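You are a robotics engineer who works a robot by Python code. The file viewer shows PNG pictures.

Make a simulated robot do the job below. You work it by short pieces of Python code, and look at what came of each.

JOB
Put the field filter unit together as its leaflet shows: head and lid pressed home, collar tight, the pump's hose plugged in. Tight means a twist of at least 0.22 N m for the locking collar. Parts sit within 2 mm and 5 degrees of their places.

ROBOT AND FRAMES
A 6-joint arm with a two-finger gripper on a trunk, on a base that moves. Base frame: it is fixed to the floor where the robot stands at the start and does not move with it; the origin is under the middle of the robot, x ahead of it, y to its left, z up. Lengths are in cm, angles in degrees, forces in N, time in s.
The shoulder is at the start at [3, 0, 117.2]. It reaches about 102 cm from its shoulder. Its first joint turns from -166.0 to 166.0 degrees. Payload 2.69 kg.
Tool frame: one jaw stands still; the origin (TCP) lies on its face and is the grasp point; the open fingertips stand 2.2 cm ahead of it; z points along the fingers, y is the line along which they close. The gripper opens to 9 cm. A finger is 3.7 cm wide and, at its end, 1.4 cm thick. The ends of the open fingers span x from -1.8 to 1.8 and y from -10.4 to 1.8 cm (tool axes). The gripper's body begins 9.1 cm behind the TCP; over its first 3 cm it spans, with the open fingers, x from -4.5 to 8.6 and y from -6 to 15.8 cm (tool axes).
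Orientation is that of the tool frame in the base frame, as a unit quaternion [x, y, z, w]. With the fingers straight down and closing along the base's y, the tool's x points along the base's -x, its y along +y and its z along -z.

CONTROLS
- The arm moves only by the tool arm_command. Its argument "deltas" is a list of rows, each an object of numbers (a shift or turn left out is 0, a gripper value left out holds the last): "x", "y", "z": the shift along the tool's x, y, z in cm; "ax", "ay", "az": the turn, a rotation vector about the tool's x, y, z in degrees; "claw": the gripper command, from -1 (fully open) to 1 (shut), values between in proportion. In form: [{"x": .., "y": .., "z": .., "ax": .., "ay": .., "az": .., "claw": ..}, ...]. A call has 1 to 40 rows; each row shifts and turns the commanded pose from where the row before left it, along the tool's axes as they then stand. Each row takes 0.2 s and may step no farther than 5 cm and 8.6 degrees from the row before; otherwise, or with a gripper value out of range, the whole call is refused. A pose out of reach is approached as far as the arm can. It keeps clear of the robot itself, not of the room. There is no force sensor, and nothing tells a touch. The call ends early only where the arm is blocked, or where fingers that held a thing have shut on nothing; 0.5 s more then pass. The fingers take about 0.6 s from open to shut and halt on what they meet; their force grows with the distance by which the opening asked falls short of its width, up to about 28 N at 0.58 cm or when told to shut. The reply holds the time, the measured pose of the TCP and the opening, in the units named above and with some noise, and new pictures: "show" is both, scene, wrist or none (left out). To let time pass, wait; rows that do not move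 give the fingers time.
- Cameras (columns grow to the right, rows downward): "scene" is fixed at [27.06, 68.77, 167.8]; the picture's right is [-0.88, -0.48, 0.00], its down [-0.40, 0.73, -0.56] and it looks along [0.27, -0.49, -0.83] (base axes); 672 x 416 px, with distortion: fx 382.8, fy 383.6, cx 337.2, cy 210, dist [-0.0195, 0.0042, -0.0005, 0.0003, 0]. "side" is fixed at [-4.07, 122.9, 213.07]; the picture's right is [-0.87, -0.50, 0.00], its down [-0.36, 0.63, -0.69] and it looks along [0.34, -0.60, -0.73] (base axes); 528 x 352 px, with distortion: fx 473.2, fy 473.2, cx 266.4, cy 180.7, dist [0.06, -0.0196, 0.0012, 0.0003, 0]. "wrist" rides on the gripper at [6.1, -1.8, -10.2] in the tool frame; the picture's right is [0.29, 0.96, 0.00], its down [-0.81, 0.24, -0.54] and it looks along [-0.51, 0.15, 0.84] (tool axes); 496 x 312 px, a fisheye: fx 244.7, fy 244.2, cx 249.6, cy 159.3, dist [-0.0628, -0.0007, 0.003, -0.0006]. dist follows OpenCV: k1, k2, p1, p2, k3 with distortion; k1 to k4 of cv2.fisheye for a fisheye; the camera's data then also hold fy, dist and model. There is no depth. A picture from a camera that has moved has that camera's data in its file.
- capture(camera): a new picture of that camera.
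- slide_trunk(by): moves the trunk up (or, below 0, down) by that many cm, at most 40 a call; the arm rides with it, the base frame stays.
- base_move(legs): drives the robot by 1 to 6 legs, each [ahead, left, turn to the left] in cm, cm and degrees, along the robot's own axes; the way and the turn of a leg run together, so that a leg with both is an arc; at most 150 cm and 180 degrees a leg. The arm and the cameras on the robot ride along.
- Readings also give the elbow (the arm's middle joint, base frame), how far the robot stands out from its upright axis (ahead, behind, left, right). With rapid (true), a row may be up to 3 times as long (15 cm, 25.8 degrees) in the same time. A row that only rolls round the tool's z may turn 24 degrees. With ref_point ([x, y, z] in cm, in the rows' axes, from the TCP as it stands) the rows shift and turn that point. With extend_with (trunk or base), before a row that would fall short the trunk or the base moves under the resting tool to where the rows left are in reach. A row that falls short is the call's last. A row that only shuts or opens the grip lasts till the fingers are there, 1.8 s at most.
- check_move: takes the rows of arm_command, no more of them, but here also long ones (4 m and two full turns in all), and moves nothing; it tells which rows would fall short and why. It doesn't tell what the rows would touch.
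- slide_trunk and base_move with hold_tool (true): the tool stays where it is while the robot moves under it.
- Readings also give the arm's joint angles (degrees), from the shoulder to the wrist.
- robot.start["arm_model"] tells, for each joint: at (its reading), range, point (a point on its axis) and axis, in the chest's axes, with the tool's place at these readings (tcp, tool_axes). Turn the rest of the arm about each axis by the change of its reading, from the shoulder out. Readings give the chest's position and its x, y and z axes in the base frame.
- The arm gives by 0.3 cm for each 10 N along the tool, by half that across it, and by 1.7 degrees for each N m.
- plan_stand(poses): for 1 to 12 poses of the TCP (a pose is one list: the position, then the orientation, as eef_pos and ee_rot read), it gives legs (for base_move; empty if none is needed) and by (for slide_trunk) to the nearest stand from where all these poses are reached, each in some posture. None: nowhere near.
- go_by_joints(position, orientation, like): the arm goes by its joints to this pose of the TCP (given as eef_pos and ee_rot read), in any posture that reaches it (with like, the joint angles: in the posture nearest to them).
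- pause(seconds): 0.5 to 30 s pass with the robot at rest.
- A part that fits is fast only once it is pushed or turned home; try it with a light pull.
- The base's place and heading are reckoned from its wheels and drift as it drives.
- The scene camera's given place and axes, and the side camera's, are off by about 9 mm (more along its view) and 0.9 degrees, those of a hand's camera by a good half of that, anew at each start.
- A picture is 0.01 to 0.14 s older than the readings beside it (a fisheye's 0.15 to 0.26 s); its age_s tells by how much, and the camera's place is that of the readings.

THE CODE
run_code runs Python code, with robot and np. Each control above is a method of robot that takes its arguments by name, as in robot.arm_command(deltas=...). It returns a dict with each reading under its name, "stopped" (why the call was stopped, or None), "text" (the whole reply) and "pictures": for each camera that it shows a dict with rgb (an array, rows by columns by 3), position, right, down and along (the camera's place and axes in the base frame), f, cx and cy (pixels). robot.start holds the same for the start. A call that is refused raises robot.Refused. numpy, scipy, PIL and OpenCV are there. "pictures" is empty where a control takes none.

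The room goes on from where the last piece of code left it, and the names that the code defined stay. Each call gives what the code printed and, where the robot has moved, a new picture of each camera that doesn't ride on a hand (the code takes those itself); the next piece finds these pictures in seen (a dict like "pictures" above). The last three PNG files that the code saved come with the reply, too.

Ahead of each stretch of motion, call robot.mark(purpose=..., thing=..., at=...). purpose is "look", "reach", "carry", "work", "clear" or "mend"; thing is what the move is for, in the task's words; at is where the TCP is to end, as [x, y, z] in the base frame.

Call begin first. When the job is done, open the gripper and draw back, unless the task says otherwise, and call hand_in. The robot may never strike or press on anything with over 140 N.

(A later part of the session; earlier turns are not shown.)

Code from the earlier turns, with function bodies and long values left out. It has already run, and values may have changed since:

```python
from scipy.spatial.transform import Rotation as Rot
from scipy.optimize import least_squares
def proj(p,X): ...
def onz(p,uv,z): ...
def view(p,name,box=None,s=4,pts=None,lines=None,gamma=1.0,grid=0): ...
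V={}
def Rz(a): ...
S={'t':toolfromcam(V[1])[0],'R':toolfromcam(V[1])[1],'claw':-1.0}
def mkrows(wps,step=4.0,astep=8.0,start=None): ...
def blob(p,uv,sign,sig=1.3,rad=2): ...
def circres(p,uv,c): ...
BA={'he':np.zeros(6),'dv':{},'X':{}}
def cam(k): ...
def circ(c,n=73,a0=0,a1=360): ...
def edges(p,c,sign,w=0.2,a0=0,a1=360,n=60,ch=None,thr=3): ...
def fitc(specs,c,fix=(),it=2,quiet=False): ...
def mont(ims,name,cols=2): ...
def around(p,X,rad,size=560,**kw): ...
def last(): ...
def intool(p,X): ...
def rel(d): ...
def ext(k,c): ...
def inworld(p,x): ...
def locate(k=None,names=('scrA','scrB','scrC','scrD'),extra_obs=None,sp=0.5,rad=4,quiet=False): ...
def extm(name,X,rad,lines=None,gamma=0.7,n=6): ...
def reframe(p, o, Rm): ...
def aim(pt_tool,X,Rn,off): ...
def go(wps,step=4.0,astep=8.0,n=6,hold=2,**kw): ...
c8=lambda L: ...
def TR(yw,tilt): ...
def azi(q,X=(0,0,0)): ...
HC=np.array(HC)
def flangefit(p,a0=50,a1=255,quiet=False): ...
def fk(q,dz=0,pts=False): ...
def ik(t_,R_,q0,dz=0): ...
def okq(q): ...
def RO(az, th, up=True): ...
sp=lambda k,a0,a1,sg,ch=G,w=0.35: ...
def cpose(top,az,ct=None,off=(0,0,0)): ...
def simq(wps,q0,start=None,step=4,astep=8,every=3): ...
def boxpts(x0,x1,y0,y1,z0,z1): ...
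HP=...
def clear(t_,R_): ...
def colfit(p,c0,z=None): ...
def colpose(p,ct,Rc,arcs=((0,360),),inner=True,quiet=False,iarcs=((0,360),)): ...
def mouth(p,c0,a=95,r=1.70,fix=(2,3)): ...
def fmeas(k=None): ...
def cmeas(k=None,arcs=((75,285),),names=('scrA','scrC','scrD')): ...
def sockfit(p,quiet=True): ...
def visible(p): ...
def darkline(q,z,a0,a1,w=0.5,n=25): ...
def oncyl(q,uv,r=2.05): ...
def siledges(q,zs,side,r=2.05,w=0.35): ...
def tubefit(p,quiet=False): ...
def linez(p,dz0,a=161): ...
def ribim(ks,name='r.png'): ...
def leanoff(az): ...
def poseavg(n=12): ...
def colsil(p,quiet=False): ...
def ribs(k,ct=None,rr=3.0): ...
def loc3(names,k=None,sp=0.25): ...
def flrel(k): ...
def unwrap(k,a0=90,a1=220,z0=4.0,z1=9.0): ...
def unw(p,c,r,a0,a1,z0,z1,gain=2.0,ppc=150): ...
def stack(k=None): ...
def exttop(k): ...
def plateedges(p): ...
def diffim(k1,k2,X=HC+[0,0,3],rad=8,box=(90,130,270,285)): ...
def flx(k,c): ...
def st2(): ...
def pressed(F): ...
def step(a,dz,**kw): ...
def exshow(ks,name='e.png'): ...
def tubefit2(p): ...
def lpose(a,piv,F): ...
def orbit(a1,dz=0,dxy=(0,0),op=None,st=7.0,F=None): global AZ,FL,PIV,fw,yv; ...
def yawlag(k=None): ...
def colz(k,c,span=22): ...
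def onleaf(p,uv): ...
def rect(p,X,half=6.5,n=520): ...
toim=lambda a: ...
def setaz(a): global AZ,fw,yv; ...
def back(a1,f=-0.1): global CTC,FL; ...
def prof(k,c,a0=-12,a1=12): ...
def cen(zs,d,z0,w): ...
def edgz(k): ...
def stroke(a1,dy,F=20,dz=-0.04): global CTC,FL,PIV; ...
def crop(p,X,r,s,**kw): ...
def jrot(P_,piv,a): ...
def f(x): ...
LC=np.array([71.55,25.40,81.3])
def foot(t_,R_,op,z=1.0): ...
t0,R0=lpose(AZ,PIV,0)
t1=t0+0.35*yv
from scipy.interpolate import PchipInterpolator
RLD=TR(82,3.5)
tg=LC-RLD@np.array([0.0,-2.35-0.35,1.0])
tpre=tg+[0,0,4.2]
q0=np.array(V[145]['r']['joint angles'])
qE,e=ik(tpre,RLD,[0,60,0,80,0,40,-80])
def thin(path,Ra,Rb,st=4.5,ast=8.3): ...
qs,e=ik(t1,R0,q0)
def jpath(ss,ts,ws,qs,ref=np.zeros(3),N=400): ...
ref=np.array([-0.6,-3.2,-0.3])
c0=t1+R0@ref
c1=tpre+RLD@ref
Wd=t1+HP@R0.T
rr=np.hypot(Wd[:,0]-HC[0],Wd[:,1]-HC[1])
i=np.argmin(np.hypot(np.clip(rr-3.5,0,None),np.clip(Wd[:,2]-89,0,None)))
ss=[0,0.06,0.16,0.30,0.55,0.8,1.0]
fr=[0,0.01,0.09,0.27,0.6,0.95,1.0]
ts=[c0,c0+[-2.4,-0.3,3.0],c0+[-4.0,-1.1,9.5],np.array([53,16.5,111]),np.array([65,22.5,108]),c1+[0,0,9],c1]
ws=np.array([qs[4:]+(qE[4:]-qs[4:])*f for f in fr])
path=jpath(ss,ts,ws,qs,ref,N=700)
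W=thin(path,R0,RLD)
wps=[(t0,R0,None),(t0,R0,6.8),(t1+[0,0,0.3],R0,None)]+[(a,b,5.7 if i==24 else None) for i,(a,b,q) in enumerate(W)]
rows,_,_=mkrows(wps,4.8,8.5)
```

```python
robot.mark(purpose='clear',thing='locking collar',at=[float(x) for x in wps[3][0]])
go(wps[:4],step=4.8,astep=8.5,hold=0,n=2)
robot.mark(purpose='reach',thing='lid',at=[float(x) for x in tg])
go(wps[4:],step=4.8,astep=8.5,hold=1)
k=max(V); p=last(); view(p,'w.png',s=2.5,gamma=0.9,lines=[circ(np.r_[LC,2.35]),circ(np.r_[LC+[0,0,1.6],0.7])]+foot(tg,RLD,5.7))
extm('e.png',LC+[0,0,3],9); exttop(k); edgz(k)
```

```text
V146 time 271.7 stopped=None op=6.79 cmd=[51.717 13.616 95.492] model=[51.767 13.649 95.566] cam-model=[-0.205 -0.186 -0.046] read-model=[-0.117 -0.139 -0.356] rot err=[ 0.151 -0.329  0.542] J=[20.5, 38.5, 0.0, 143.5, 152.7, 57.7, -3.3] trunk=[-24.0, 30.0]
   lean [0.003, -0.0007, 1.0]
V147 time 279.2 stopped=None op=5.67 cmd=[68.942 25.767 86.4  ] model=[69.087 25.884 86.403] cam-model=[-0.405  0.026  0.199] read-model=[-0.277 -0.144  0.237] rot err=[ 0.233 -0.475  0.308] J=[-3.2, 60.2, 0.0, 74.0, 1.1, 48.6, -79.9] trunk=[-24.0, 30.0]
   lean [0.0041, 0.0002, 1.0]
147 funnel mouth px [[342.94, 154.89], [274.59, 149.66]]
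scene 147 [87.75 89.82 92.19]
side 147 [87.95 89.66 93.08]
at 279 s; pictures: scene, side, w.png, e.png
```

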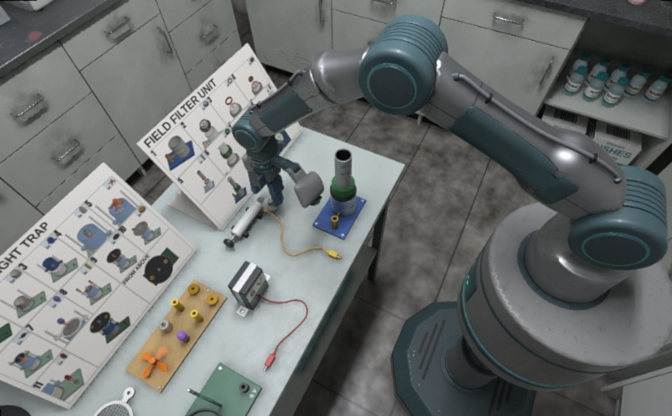

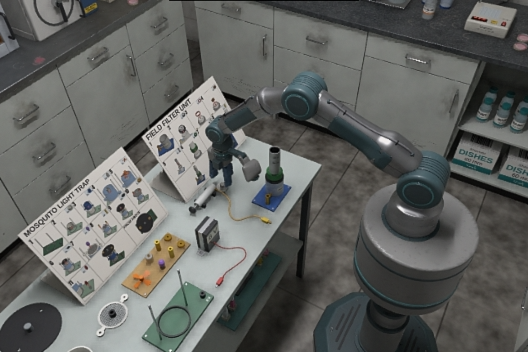

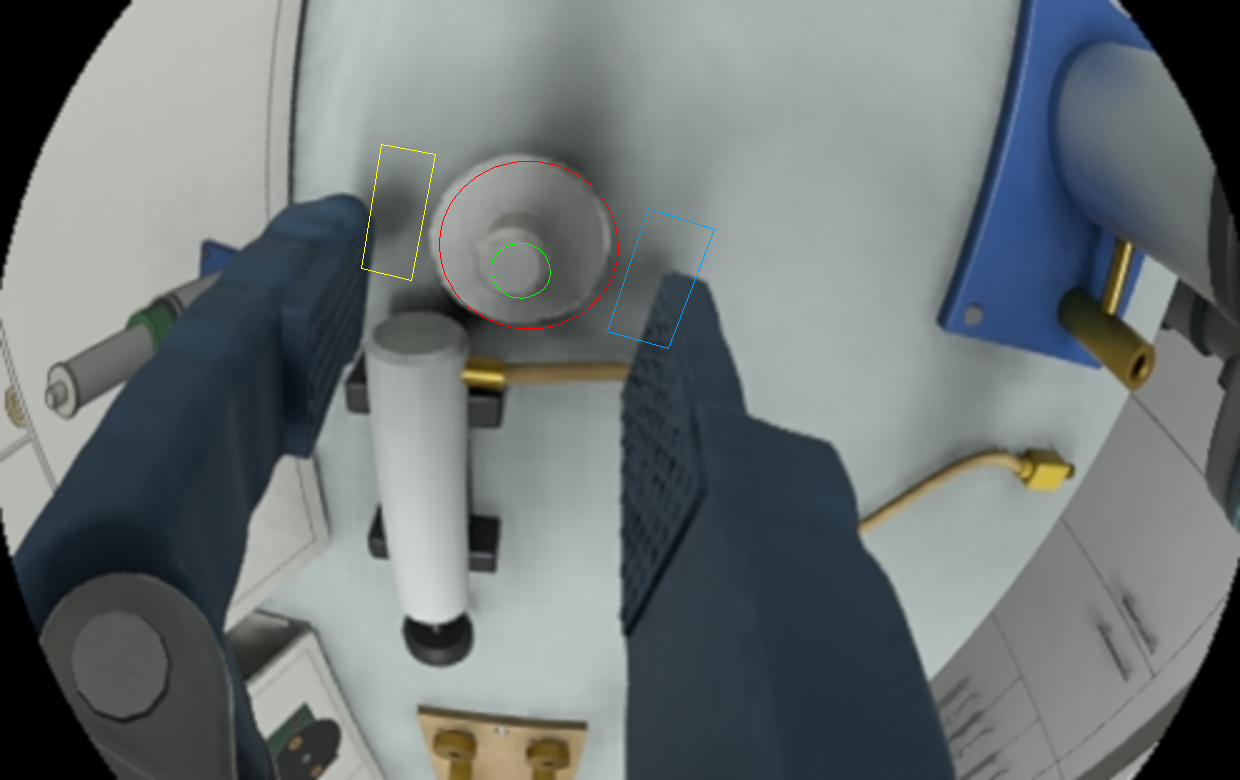

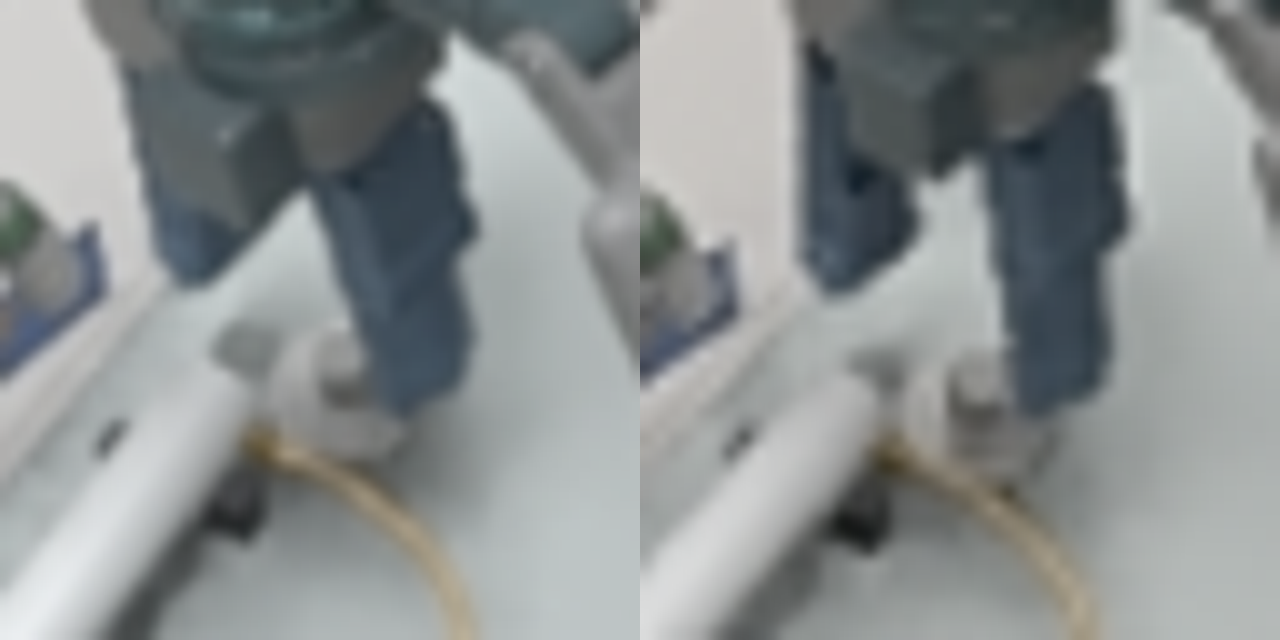

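```python
p=last()
c=fitc([(p,dict(sign=0,w=0.2,n=90,ch=(1,-1,0),thr=0.5))],[71.7,25.25,81.3,2.35],fix=(3,),it=3)
c2=fitc([(p,dict(sign=0,w=0.2,n=90,ch=(1,-1,0),thr=0.5))],[71.7,25.25,81.3,2.35],fix=(2,),it=3)
print(p['tt'],intool(p,c[:3]),intool(p,c2[:3]))
im=crop(p,LC,60,8,lines=[circ(c),circ(np.r_[c[:3]+[0,0,1.6],0.68])],gamma=0.8); im2=crop(p,LC,60,8,gamma=0.8); mont([im,im2],'a.png')
print(proj(p,BA['X']['scrC']),blob(p,np.array([389,125.5]),1,2,3))
print('pump end',onz(p,np.array([167.5,133.5]),82.5),'hose',onz(p,np.array([201,149]),82.6),onz(p,np.array([248,148]),82.1))
```

```text
[71.841 25.313 81.23   2.35 ] n [85] med res 0.73
[71.834 25.286 81.3    2.339] n [85] med res 0.7
[69.006 25.889 86.443] [ 0.218 -3.161  5.05 ] [ 0.246 -3.154  4.981]
[[391.573 128.54 ]] [388.85 126.3 ]
pump end [74.098 27.606 82.5  ] hose [71.79  28.458 82.6  ] [68.672 28.29  82.1  ]
at 279 s; pictures: a.png
```

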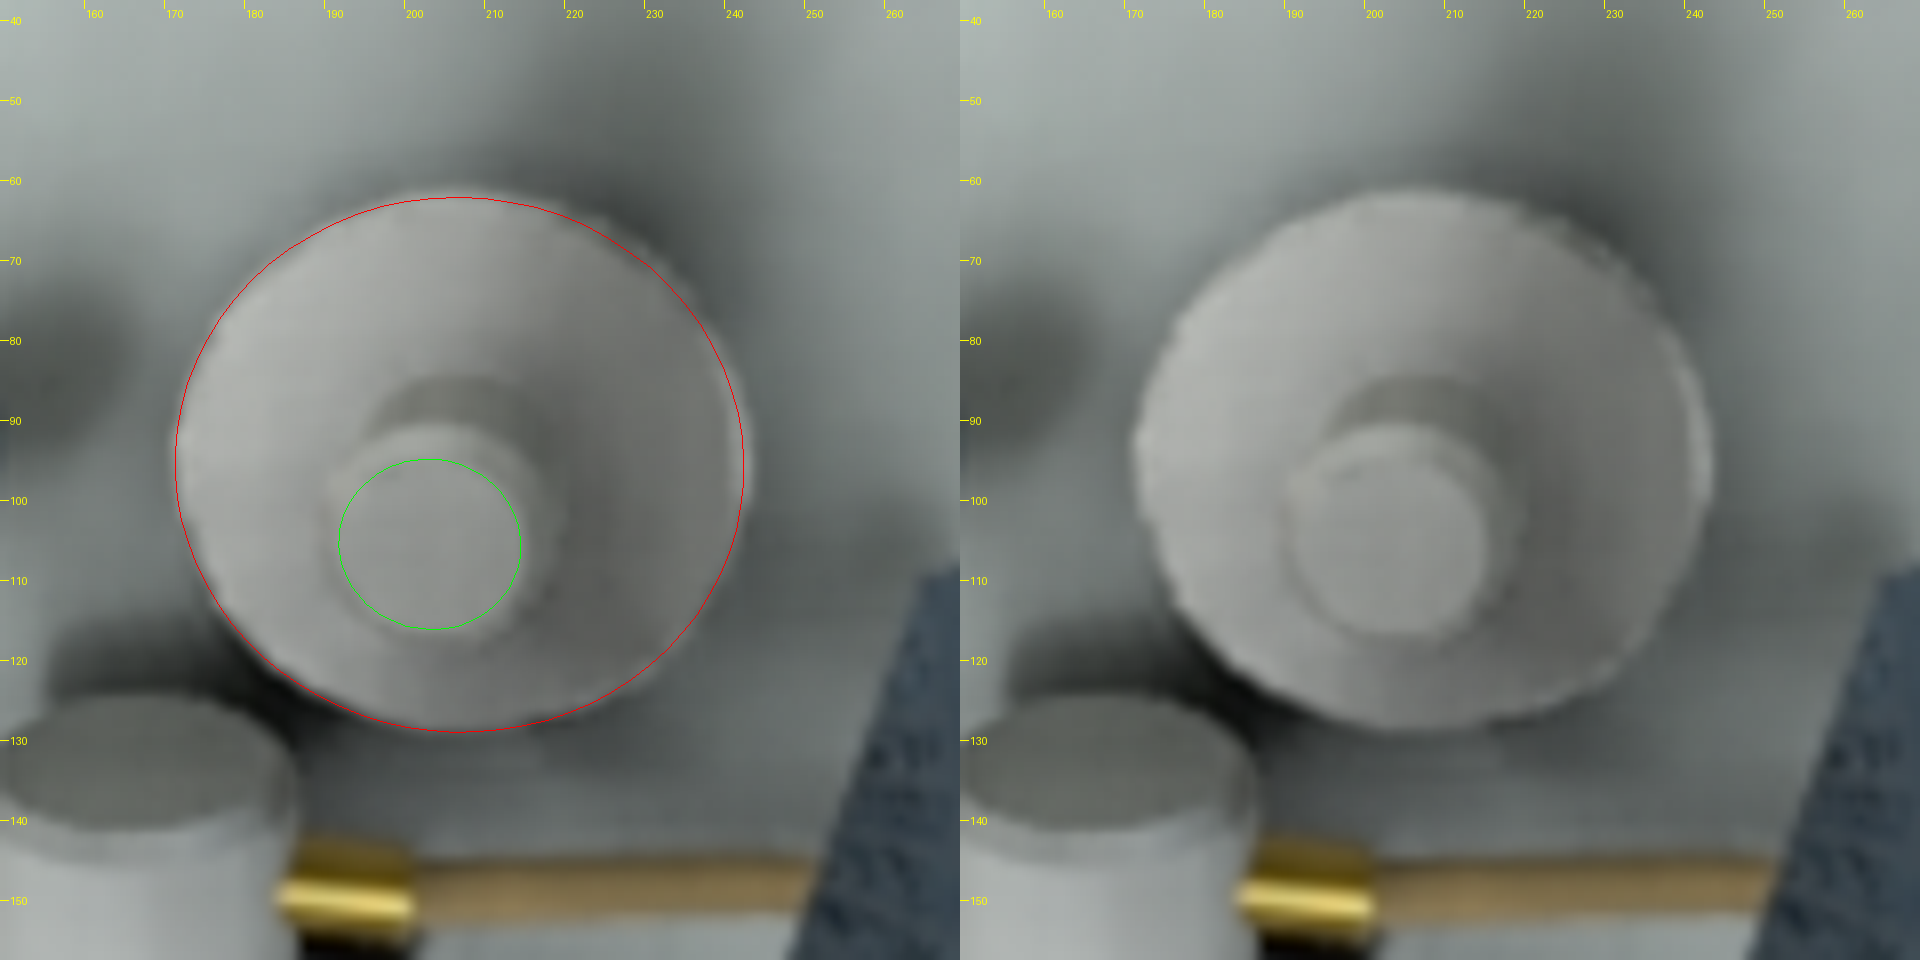

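```python
LCn=np.array([71.84,25.28,81.27]); off=p['tt']-S['t']
dR=Rot.from_rotvec([0.23,-0.47,0.3],degrees=True).as_matrix()
RLc=dR.T@TR(82,3.3)
tg=aim([-0.1,-2.38-0.25,1.05],LCn,TR(82,3.3),off); tg[2]=82.2; print(tg)
robot.mark(purpose='reach',thing='lid',at=[float(x) for x in tg])
p=go([(tg+[0,0,1.8],RLc,None),(tg,RLc,None,1.0)],hold=1)
c=fitc([(p,dict(sign=0,w=0.25,n=90,ch=(1,-1,0),thr=0.5))],[71.8,25.28,81.3,2.36],fix=(3,),it=3); print(intool(p,c[:3]))
view(p,'w.png',box=(90,60,330,260),s=5,gamma=0.7,lines=[circ(c)]); extm('e.png',LC+[0,0,1],7)
```

```text
[69.222 25.415 82.2  ]
V148 time 280.3 stopped=None op=5.67 cmd=[69.222 25.415 82.2  ] model=[69.37  25.532 82.196] cam-model=[-0.314 -0.048  0.217] read-model=[-0.31   0.058  0.264] rot err=[ 0.104 -0.197  0.515] J=[-3.0, 65.1, 0.0, 71.0, 0.8, 47.2, -79.8] trunk=[-24.0, 30.0]
   lean [0.0042, 0.0002, 1.0]
[71.675 25.517 80.514  2.36 ] n [74] med res 1.39
Traceback (most recent call last):
  File "code218", line 8, in <module>
    c=fitc([(p,dict(sign=0,w=0.25,n=90,ch=(1,-1,0),thr=0.5))],[71.8,25.28,81.3,2.36],fix=(3,),it=3); print(intool(p,c[:3]))
                                                                                                           ~~~~~~^^^^^^^^^
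  File "code15", line 5, in intool
    def intool(p,X): return (np.array(X)-p['tt'])@p['Rt']
                                         ~^^^^^^
KeyError: 'tt'
at 280 s; pictures: scene, side
```

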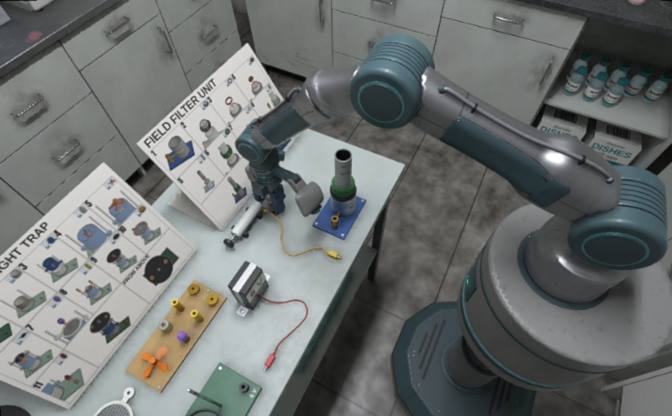

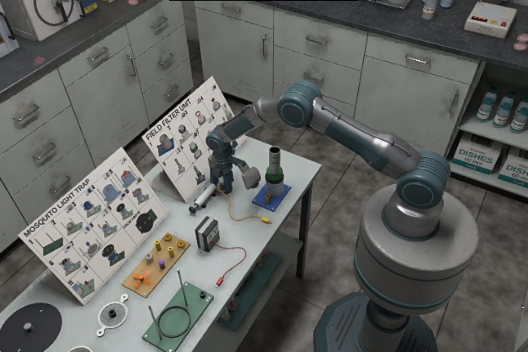

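```python
p=last()
c=fitc([(p,dict(sign=-1,w=0.25,n=90,ch=(3,-2,0),thr=1))],[71.8,25.28,81.3,2.36],fix=(3,),it=3); print(intool(p,c[:3]))
view(p,'w.png',box=(90,60,330,260),s=5,gamma=0.7,lines=[circ(c)],grid=10); extm('e.png',LC+[0,0,1],7)
```

```text
[71.669 25.215 81.259  2.36 ] n [87] med res 0.56
[-0.018 -2.438  0.832]
at 280 s; pictures: w.png, e.png
```

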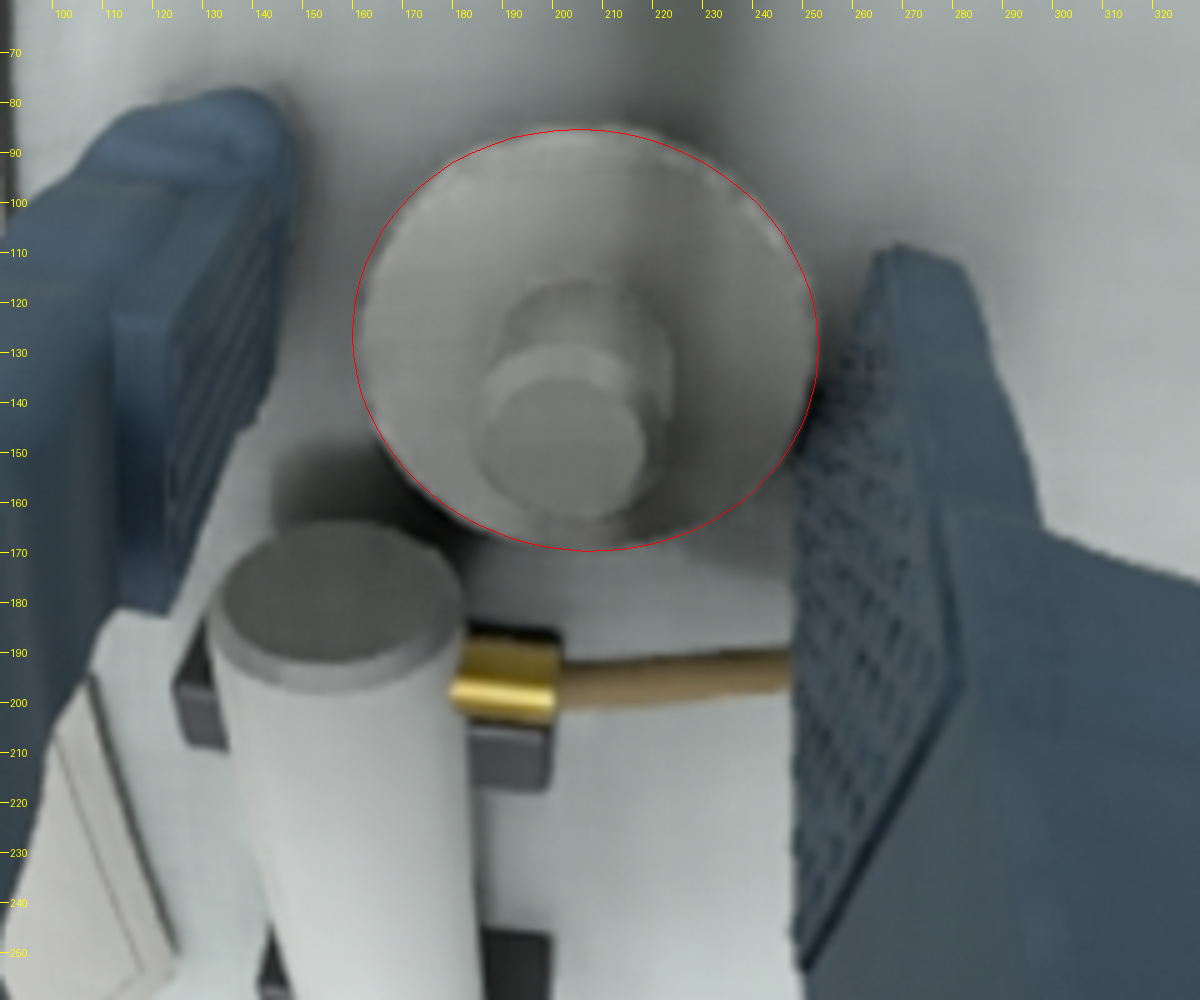

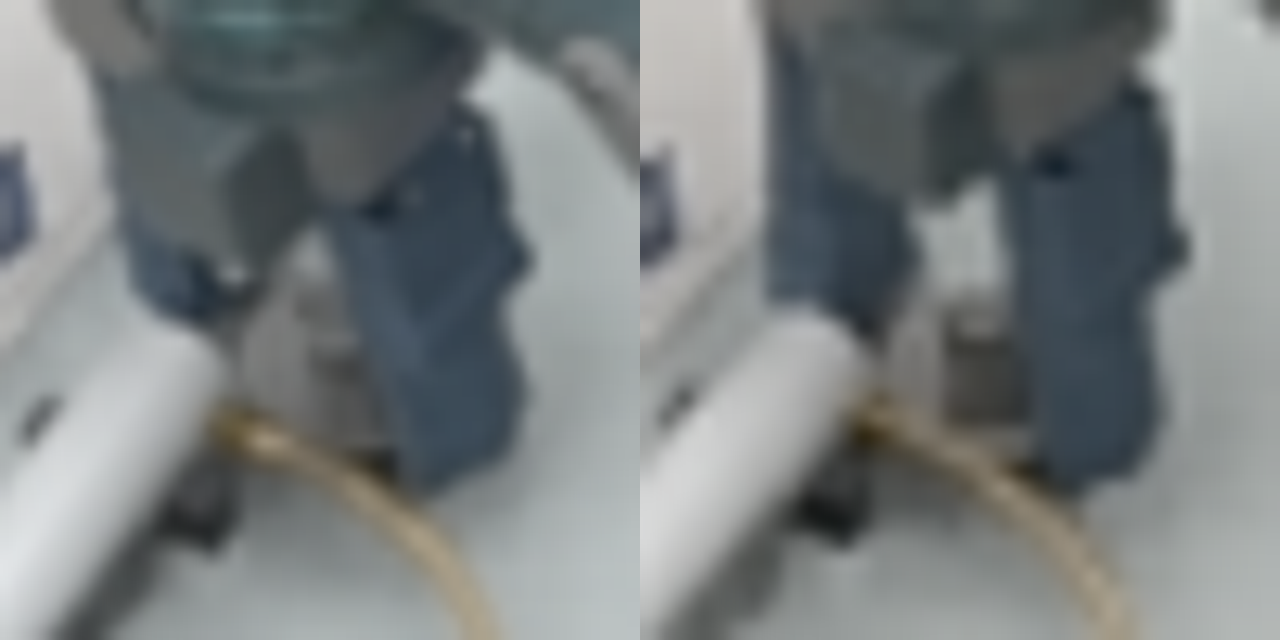

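```python
robot.mark(purpose='reach',thing='lid',at=[float(x) for x in rel([0,0,-0.15])])
go([(rel([0.03,0,-0.15]),None,None),(rel([0.03,0,-0.15]),None,4.15)],hold=1); p=last()
c=fitc([(p,dict(sign=-1,w=0.25,n=90,ch=(3,-2,0),thr=1))],[71.65,25.22,81.3,2.36],fix=(3,),it=3); print(intool(p,c[:3]))
view(p,'w.png',box=(90,60,330,260),s=5,gamma=0.7,lines=[circ(c),circ(np.r_[c[:3]+[0,0,1.6],0.68])],grid=10)
```

```text
V149 time 281.4 stopped=None op=4.51 cmd=[69.252 25.415 82.05 ] model=[69.384 25.532 82.06 ] cam-model=[-0.087 -0.072  0.386] read-model=[-0.144  0.128  0.15 ] rot err=[-0.308 -0.297  0.584] J=[-3.2, 65.5, 0.0, 70.3, 0.3, 47.4, -79.3] trunk=[-24.0, 30.0]
   lean [0.004, 0.0002, 1.0]
[71.485 25.239 81.206  2.36 ] n [87] med res 0.47
[-0.018 -2.188  0.803]
at 281 s; pictures: scene, side, w.png
```

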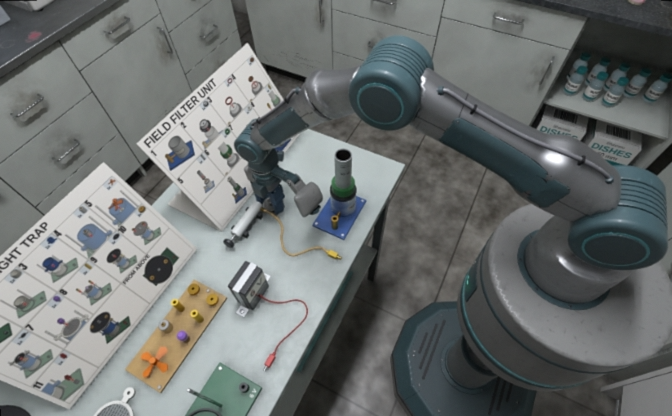

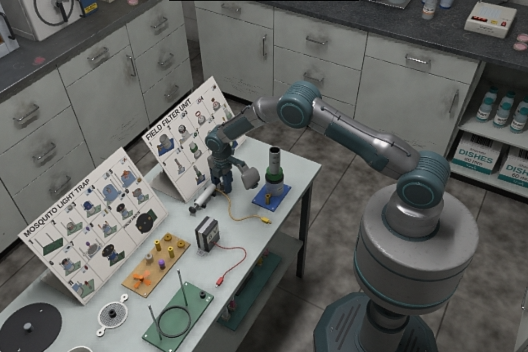

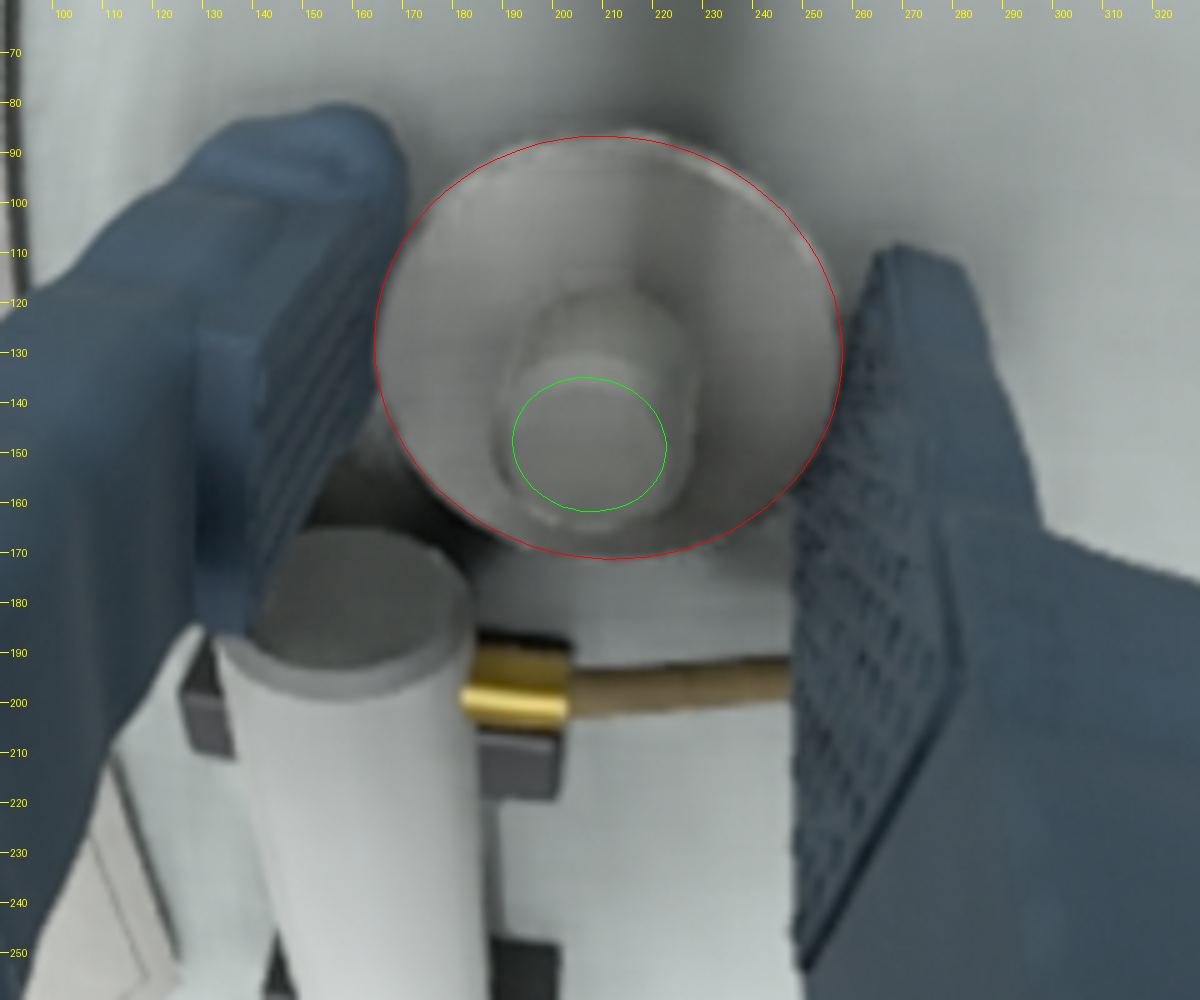

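```python
LT0=intool(p,c[:3]); RL0=p['Rt'].T.copy()   # lid frame in tool axes
FT=np.array([53.39,17.13,102.25])
robot.mark(purpose='carry',thing='lid',at=[51.3,16.4,103.5])
go([(rel([0,0,1.0]),None,None),(rel([-0.2,-0.2,4.5]),None,None)],hold=0); p=last()
def lidfit(k,o=None,Rm=None,quiet=False):
    q0=cam(k); q0=reframe(q0,q0['tt'],q0['Rt']); o=LT0.copy() if o is None else o.copy(); Rm=RL0.copy() if Rm is None else Rm.copy()
    for it in range(3):
        q=reframe(q0,o,Rm); e=edges(q,[0,0,0,2.36],0,0.15,n=120,ch=(3,-2,0),thr=1.5); e2=edges(q,[0,0,1.62,0.69],0,0.12,n=60,thr=1.0)
        def g(x):
            qq=reframe(q0,o+x[:3],Rot.from_rotvec([x[3],x[4],0],degrees=True).as_matrix()@Rm)
            return np.r_[circres(qq,e,np.array([0,0,0,2.36])),circres(qq,e2,np.array([0,0,1.62,0.69]))]
        s=least_squares(g,np.zeros(5),loss='cauchy',f_scale=0.4); o=o+s.x[:3]; Rm=Rot.from_rotvec([s.x[3],s.x[4],0],degrees=True).as_matrix()@Rm
    if not quiet: print(k,'lid in tool',o,'axis',Rm[:,2],len(e),len(e2),np.median(abs(s.fun)).round(2))
    return o,Rm,reframe(q0,o,Rm)
ims=[]
for k in (148,149,150):
    o,Rm,q=lidfit(k); ims.append(view(q,None,box=(140,70,290,190),s=4.3,gamma=0.7,lines=[circ([0,0,0,2.36]),circ([0,0,1.62,0.69])]))
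ims.append(view(q,None,box=(140,70,290,190),s=4.3,gamma=0.7)); mont(ims,'a.png')
```

```text
V150 time 282.3 stopped=None op=4.51 cmd=[69.052 25.215 86.55 ] model=[69.188 25.341 86.56 ] cam-model=[-0.077  0.142  0.011] read-model=[-0.228  0.109 -0.11 ] rot err=[ 0.118 -0.365  0.643] J=[-2.9, 60.8, 0.0, 72.9, 0.7, 49.5, -79.9] trunk=[-24.0, 30.0]
   lean [0.004, 0.0003, 1.0]
148 lid in tool [-0.    -2.423  0.761] axis [-0.018  0.084 -0.996] 106 49 0.35
149 lid in tool [ 0.032 -2.176  0.668] axis [-0.018  0.061 -0.998] 119 41 0.49
150 lid in tool [ 0.169 -2.188  0.442] axis [-0.026  0.066 -0.997] 114 50 0.42
at 282 s; pictures: scene, side, a.png
```

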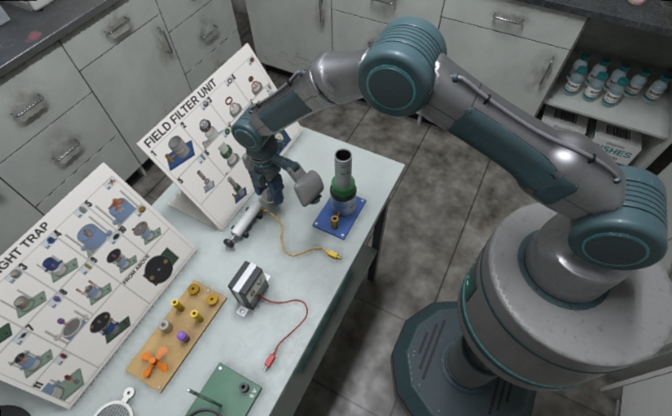

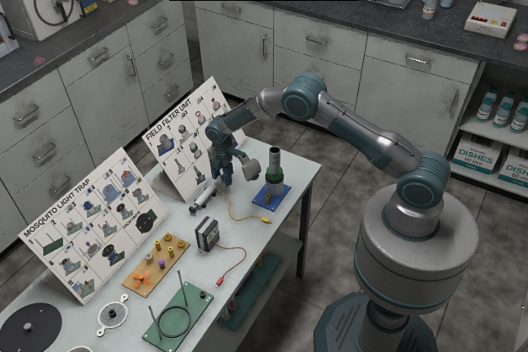

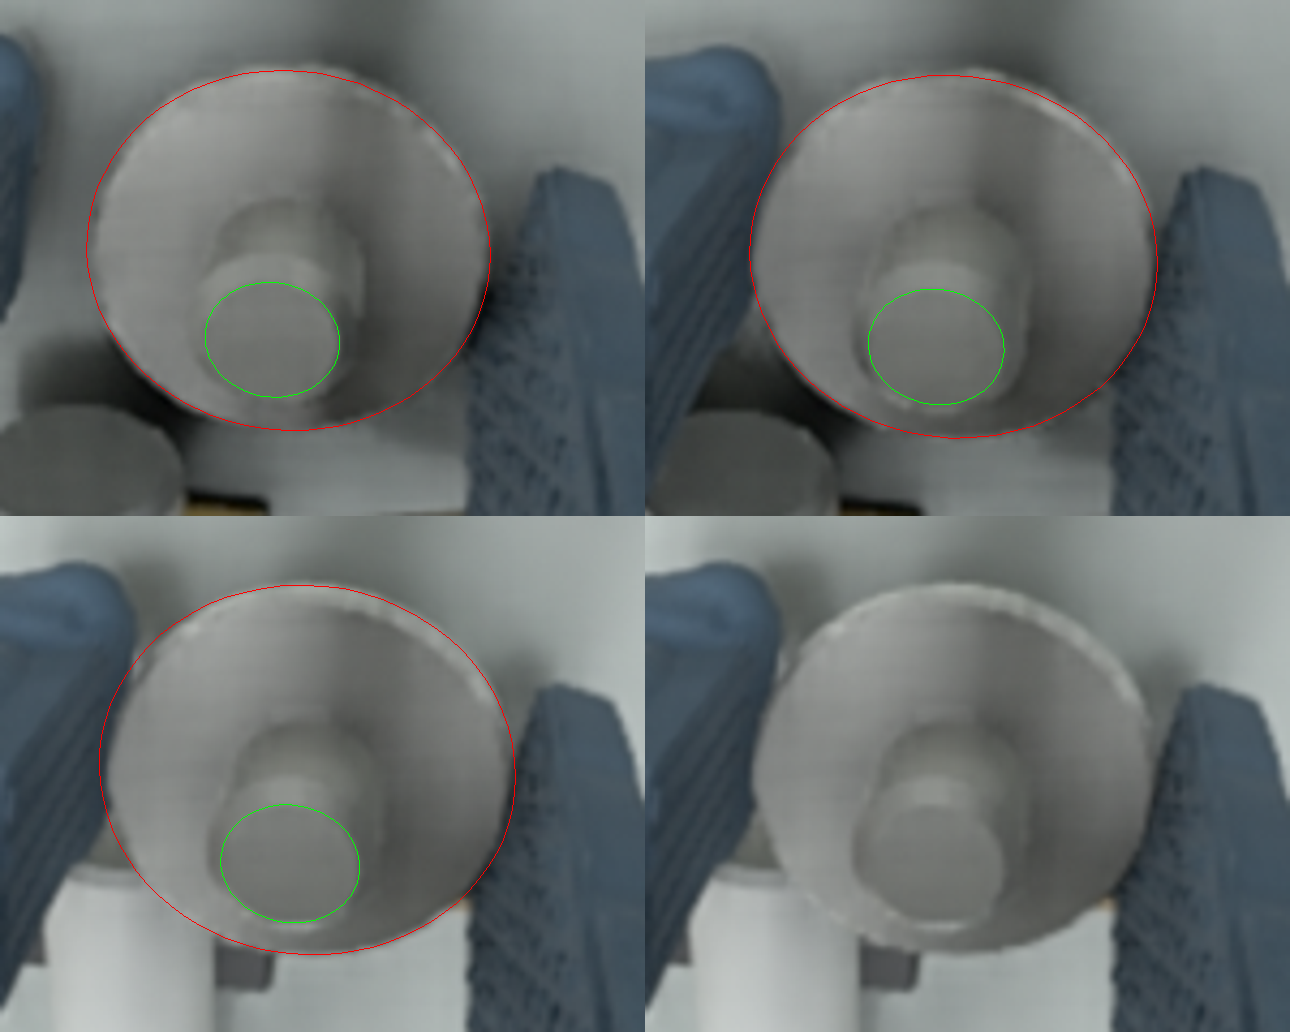

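```python
LT=np.array([0.0,-2.18,0.73]); RF=Rz(28)@S['R']; RFa=Rz(28)@p['Rt']
tf=aim(LT,FT+[0,0,3.0],RFa,np.array([-0.15,0.1,0.1])); print(tf)
wps=[(np.array([67.5,24.3,99.0]),Rz(10)@S['R'],None),(np.array([64.5,22.8,105.0]),Rz(16)@S['R'],None),(np.array([60,20.6,107.0]),Rz(21)@S['R'],None),(tf+[1.5,0.6,0.6],RF,None),(tf,RF,None)]
simq(wps,V[150]['r']['joint angles'],every=1)
go(wps,step=4.5,hold=1); p=last(); k=max(V)
view(p,'w.png',s=2.5,gamma=0.8,lines=[circ(np.r_[FT,2.05]),circ([HC[0],HC[1],91.8,3.0])],pts=[BA['X'][n] for n in('scrA','scrB','scrC','scrD')])
extm('e.png',FT+[0,0,2],6,lines=[circ(np.r_[FT,2.05]),circ(np.r_[inworld(p,LT),2.36])]); lidfit(k)
```

```text
[ 51.539  16.29  106.008]
0 [68.7 25.  89.7] [ -3.  58.   0.  73.   0.  53. -82.] True clear tower,leaflet [2.8 5.1]
1 [68.3 24.8 92.8] [ -3.  55.   0.  74.   0.  54. -84.] True clear tower,leaflet [2. 7.]
2 [67.9 24.5 95.9] [ -2.  52.   0.  75.  -0.  57. -87.] True clear tower,leaflet [3.8 8.9]
3 [67.5 24.3 99. ] [ -2.  49.   0.  76.  -0.  59. -89.] True clear tower,leaflet [ 6.7 10.8]
4 [ 66.   23.5 102. ] [ -2.  45.   0.  79.  -1.  60. -93.] True clear tower,leaflet [ 8.2 13.5]
5 [ 64.5  22.8 105. ] [ -1.  41.   0.  82.  -1.  61. -96.] True clear tower,leaflet [ 8.  16.2]
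6 [ 62.3  21.7 106. ] [ -0.  37.   0.  87.  -1.  60. -99.] True clear tower,leaflet [ 5.8 18.7]
7 [ 60.   20.6 107. ] [   1.   33.    0.   92.   -1.   59. -103.] True clear tower,leaflet [ 4.1 21.1]
8 [ 56.5  18.7 106.8] [   3.   29.    0.   99.   -2.   55. -108.] True clear tower,leaflet [ 2.4 24. ]
9 [ 53.   16.9 106.6] [   5.   25.    0.  106.   -2.   52. -113.] True clear tower,leaflet [ 2.1 27. ]
10 [ 51.5  16.3 106. ] [   6.   24.    0.  109.   -2.   50. -114.] True clear tower,leaflet [ 1.5 28. ]
V151 time 284.8 stopped=None op=4.51 cmd=[ 51.539  16.29  106.008] model=[ 51.568  16.369 106.097] cam-model=[-0.25   0.071 -0.242] read-model=[-0.288  0.031 -0.377] rot err=[ 0.172 -0.229  0.325] J=[5.6, 23.5, 0.0, 110.3, -2.2, 49.2, -114.1] trunk=[-24.0, 30.0]
   lean [0.0028, -0.0002, 1.0]
151 lid in tool [ 0.203 -2.105  0.367] axis [-0.026  0.018 -0.999] 102 50 0.6
at 285 s; pictures: scene, side, w.png, e.png
```

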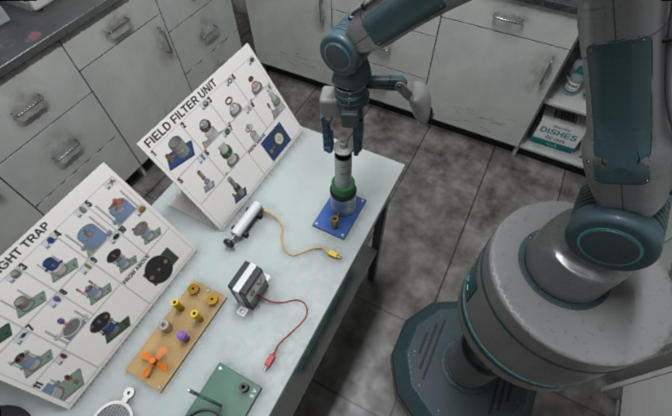

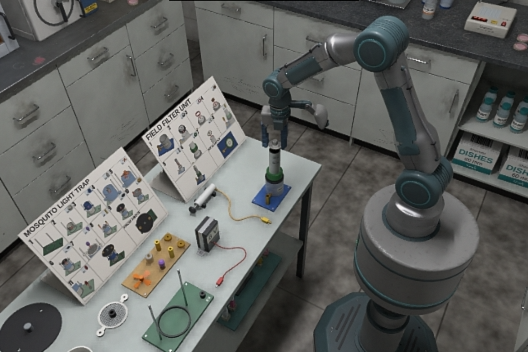

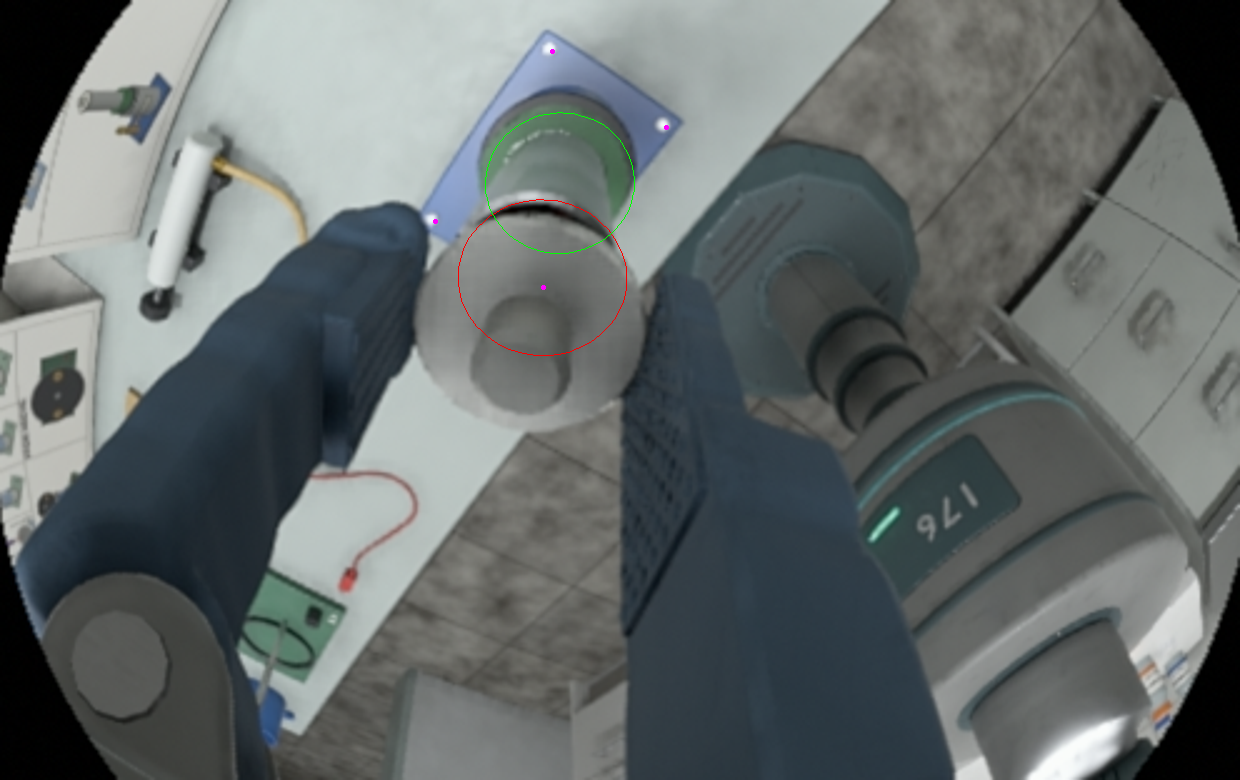

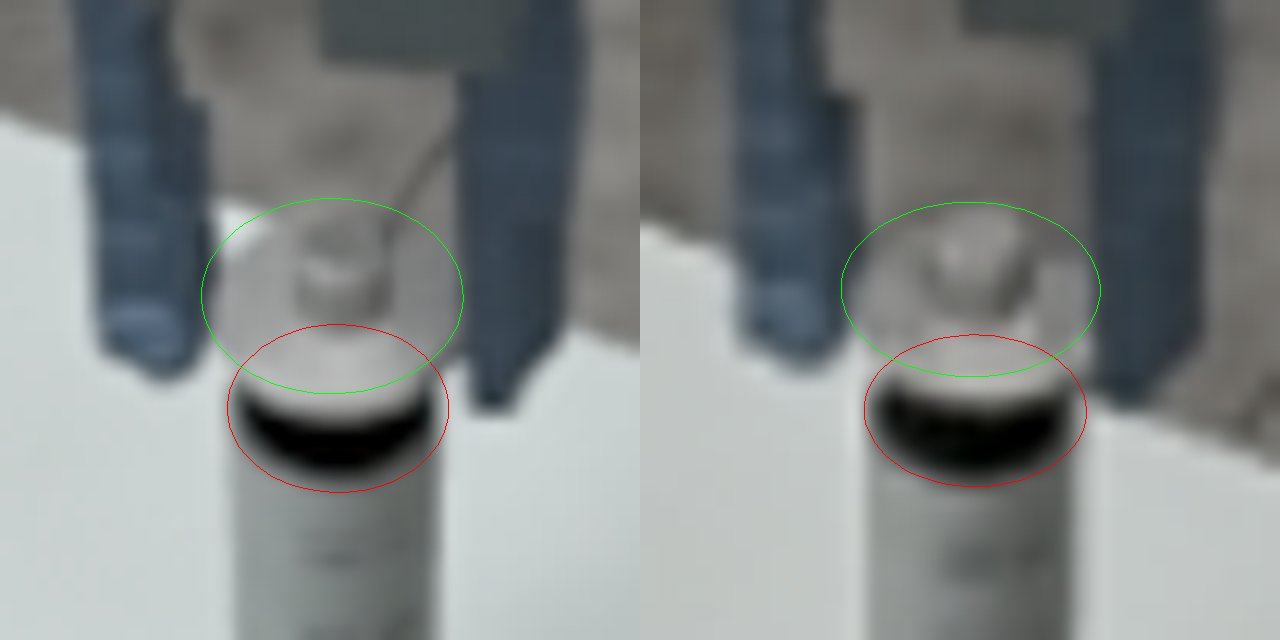

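```python
k=max(V); p=locate(k,('scrA','scrB','scrC'),sp=0.3,rad=3)
a=azi(p,FT)+180; print('az',a)
e1=edges(p,np.r_[FT,1.71],1,0.25,a-35,a+35,n=50,thr=4)
s=least_squares(lambda x:circres(p,e1,np.r_[x,FT[2],1.71]),FT[:2],loss='soft_l1',f_scale=0.3); print('mouth',s.x,len(e1),np.median(abs(s.fun)))
o,Rm,q=lidfit(k)
for L_ in (LT,o): print(inworld(p,L_)-FT)
print('lid axis world',p['Rt']@Rm[:,2],p['Rt']@RL0[:,2])
W_=inworld(p,LT); L=[circ(np.r_[FT,1.71]),circ(np.r_[W_,2.36]),circ(np.r_[W_+[0,0,1.62],0.69]),circ(np.r_[W_,0.85]),circ(np.r_[W_-[0,0,0.3],2.36]),circ(np.r_[FT,2.05])]
mont([view(p,None,box=(150,55,280,185),s=5,gamma=0.8),view(p,None,box=(150,55,280,185),s=5,gamma=0.8,lines=L),around(ext(k,'scene'),FT+[0,0,1.5],4,size=650,lines=L),around(ext(k,'side'),FT+[0,0,1.5],4,size=650,lines=L)],'a.png')
mont([view(cam(j),None,box=(150,65,280,185),s=5,gamma=0.8,grid=10) for j in (149,150,151)],'b.png',cols=3)
```

```text
located [ 51.239  16.445 105.773] minus model [-0.329  0.076 -0.324] res [ 0.05  0.11 -0.17 -0.07  0.13 -0.04]
az 292.12640405344774
mouth [53.481 16.999] 49 0.13840603343213165
151 lid in tool [ 0.203 -2.105  0.367] axis [-0.026  0.018 -0.999] 102 50 0.6
[-0.148  0.043  2.661]
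[-0.128 -0.165  3.029]
lid axis world [0.03  0.043 0.999] [ 0.004 -0.005  1.   ]
at 285 s; pictures: a.png, b.png
```

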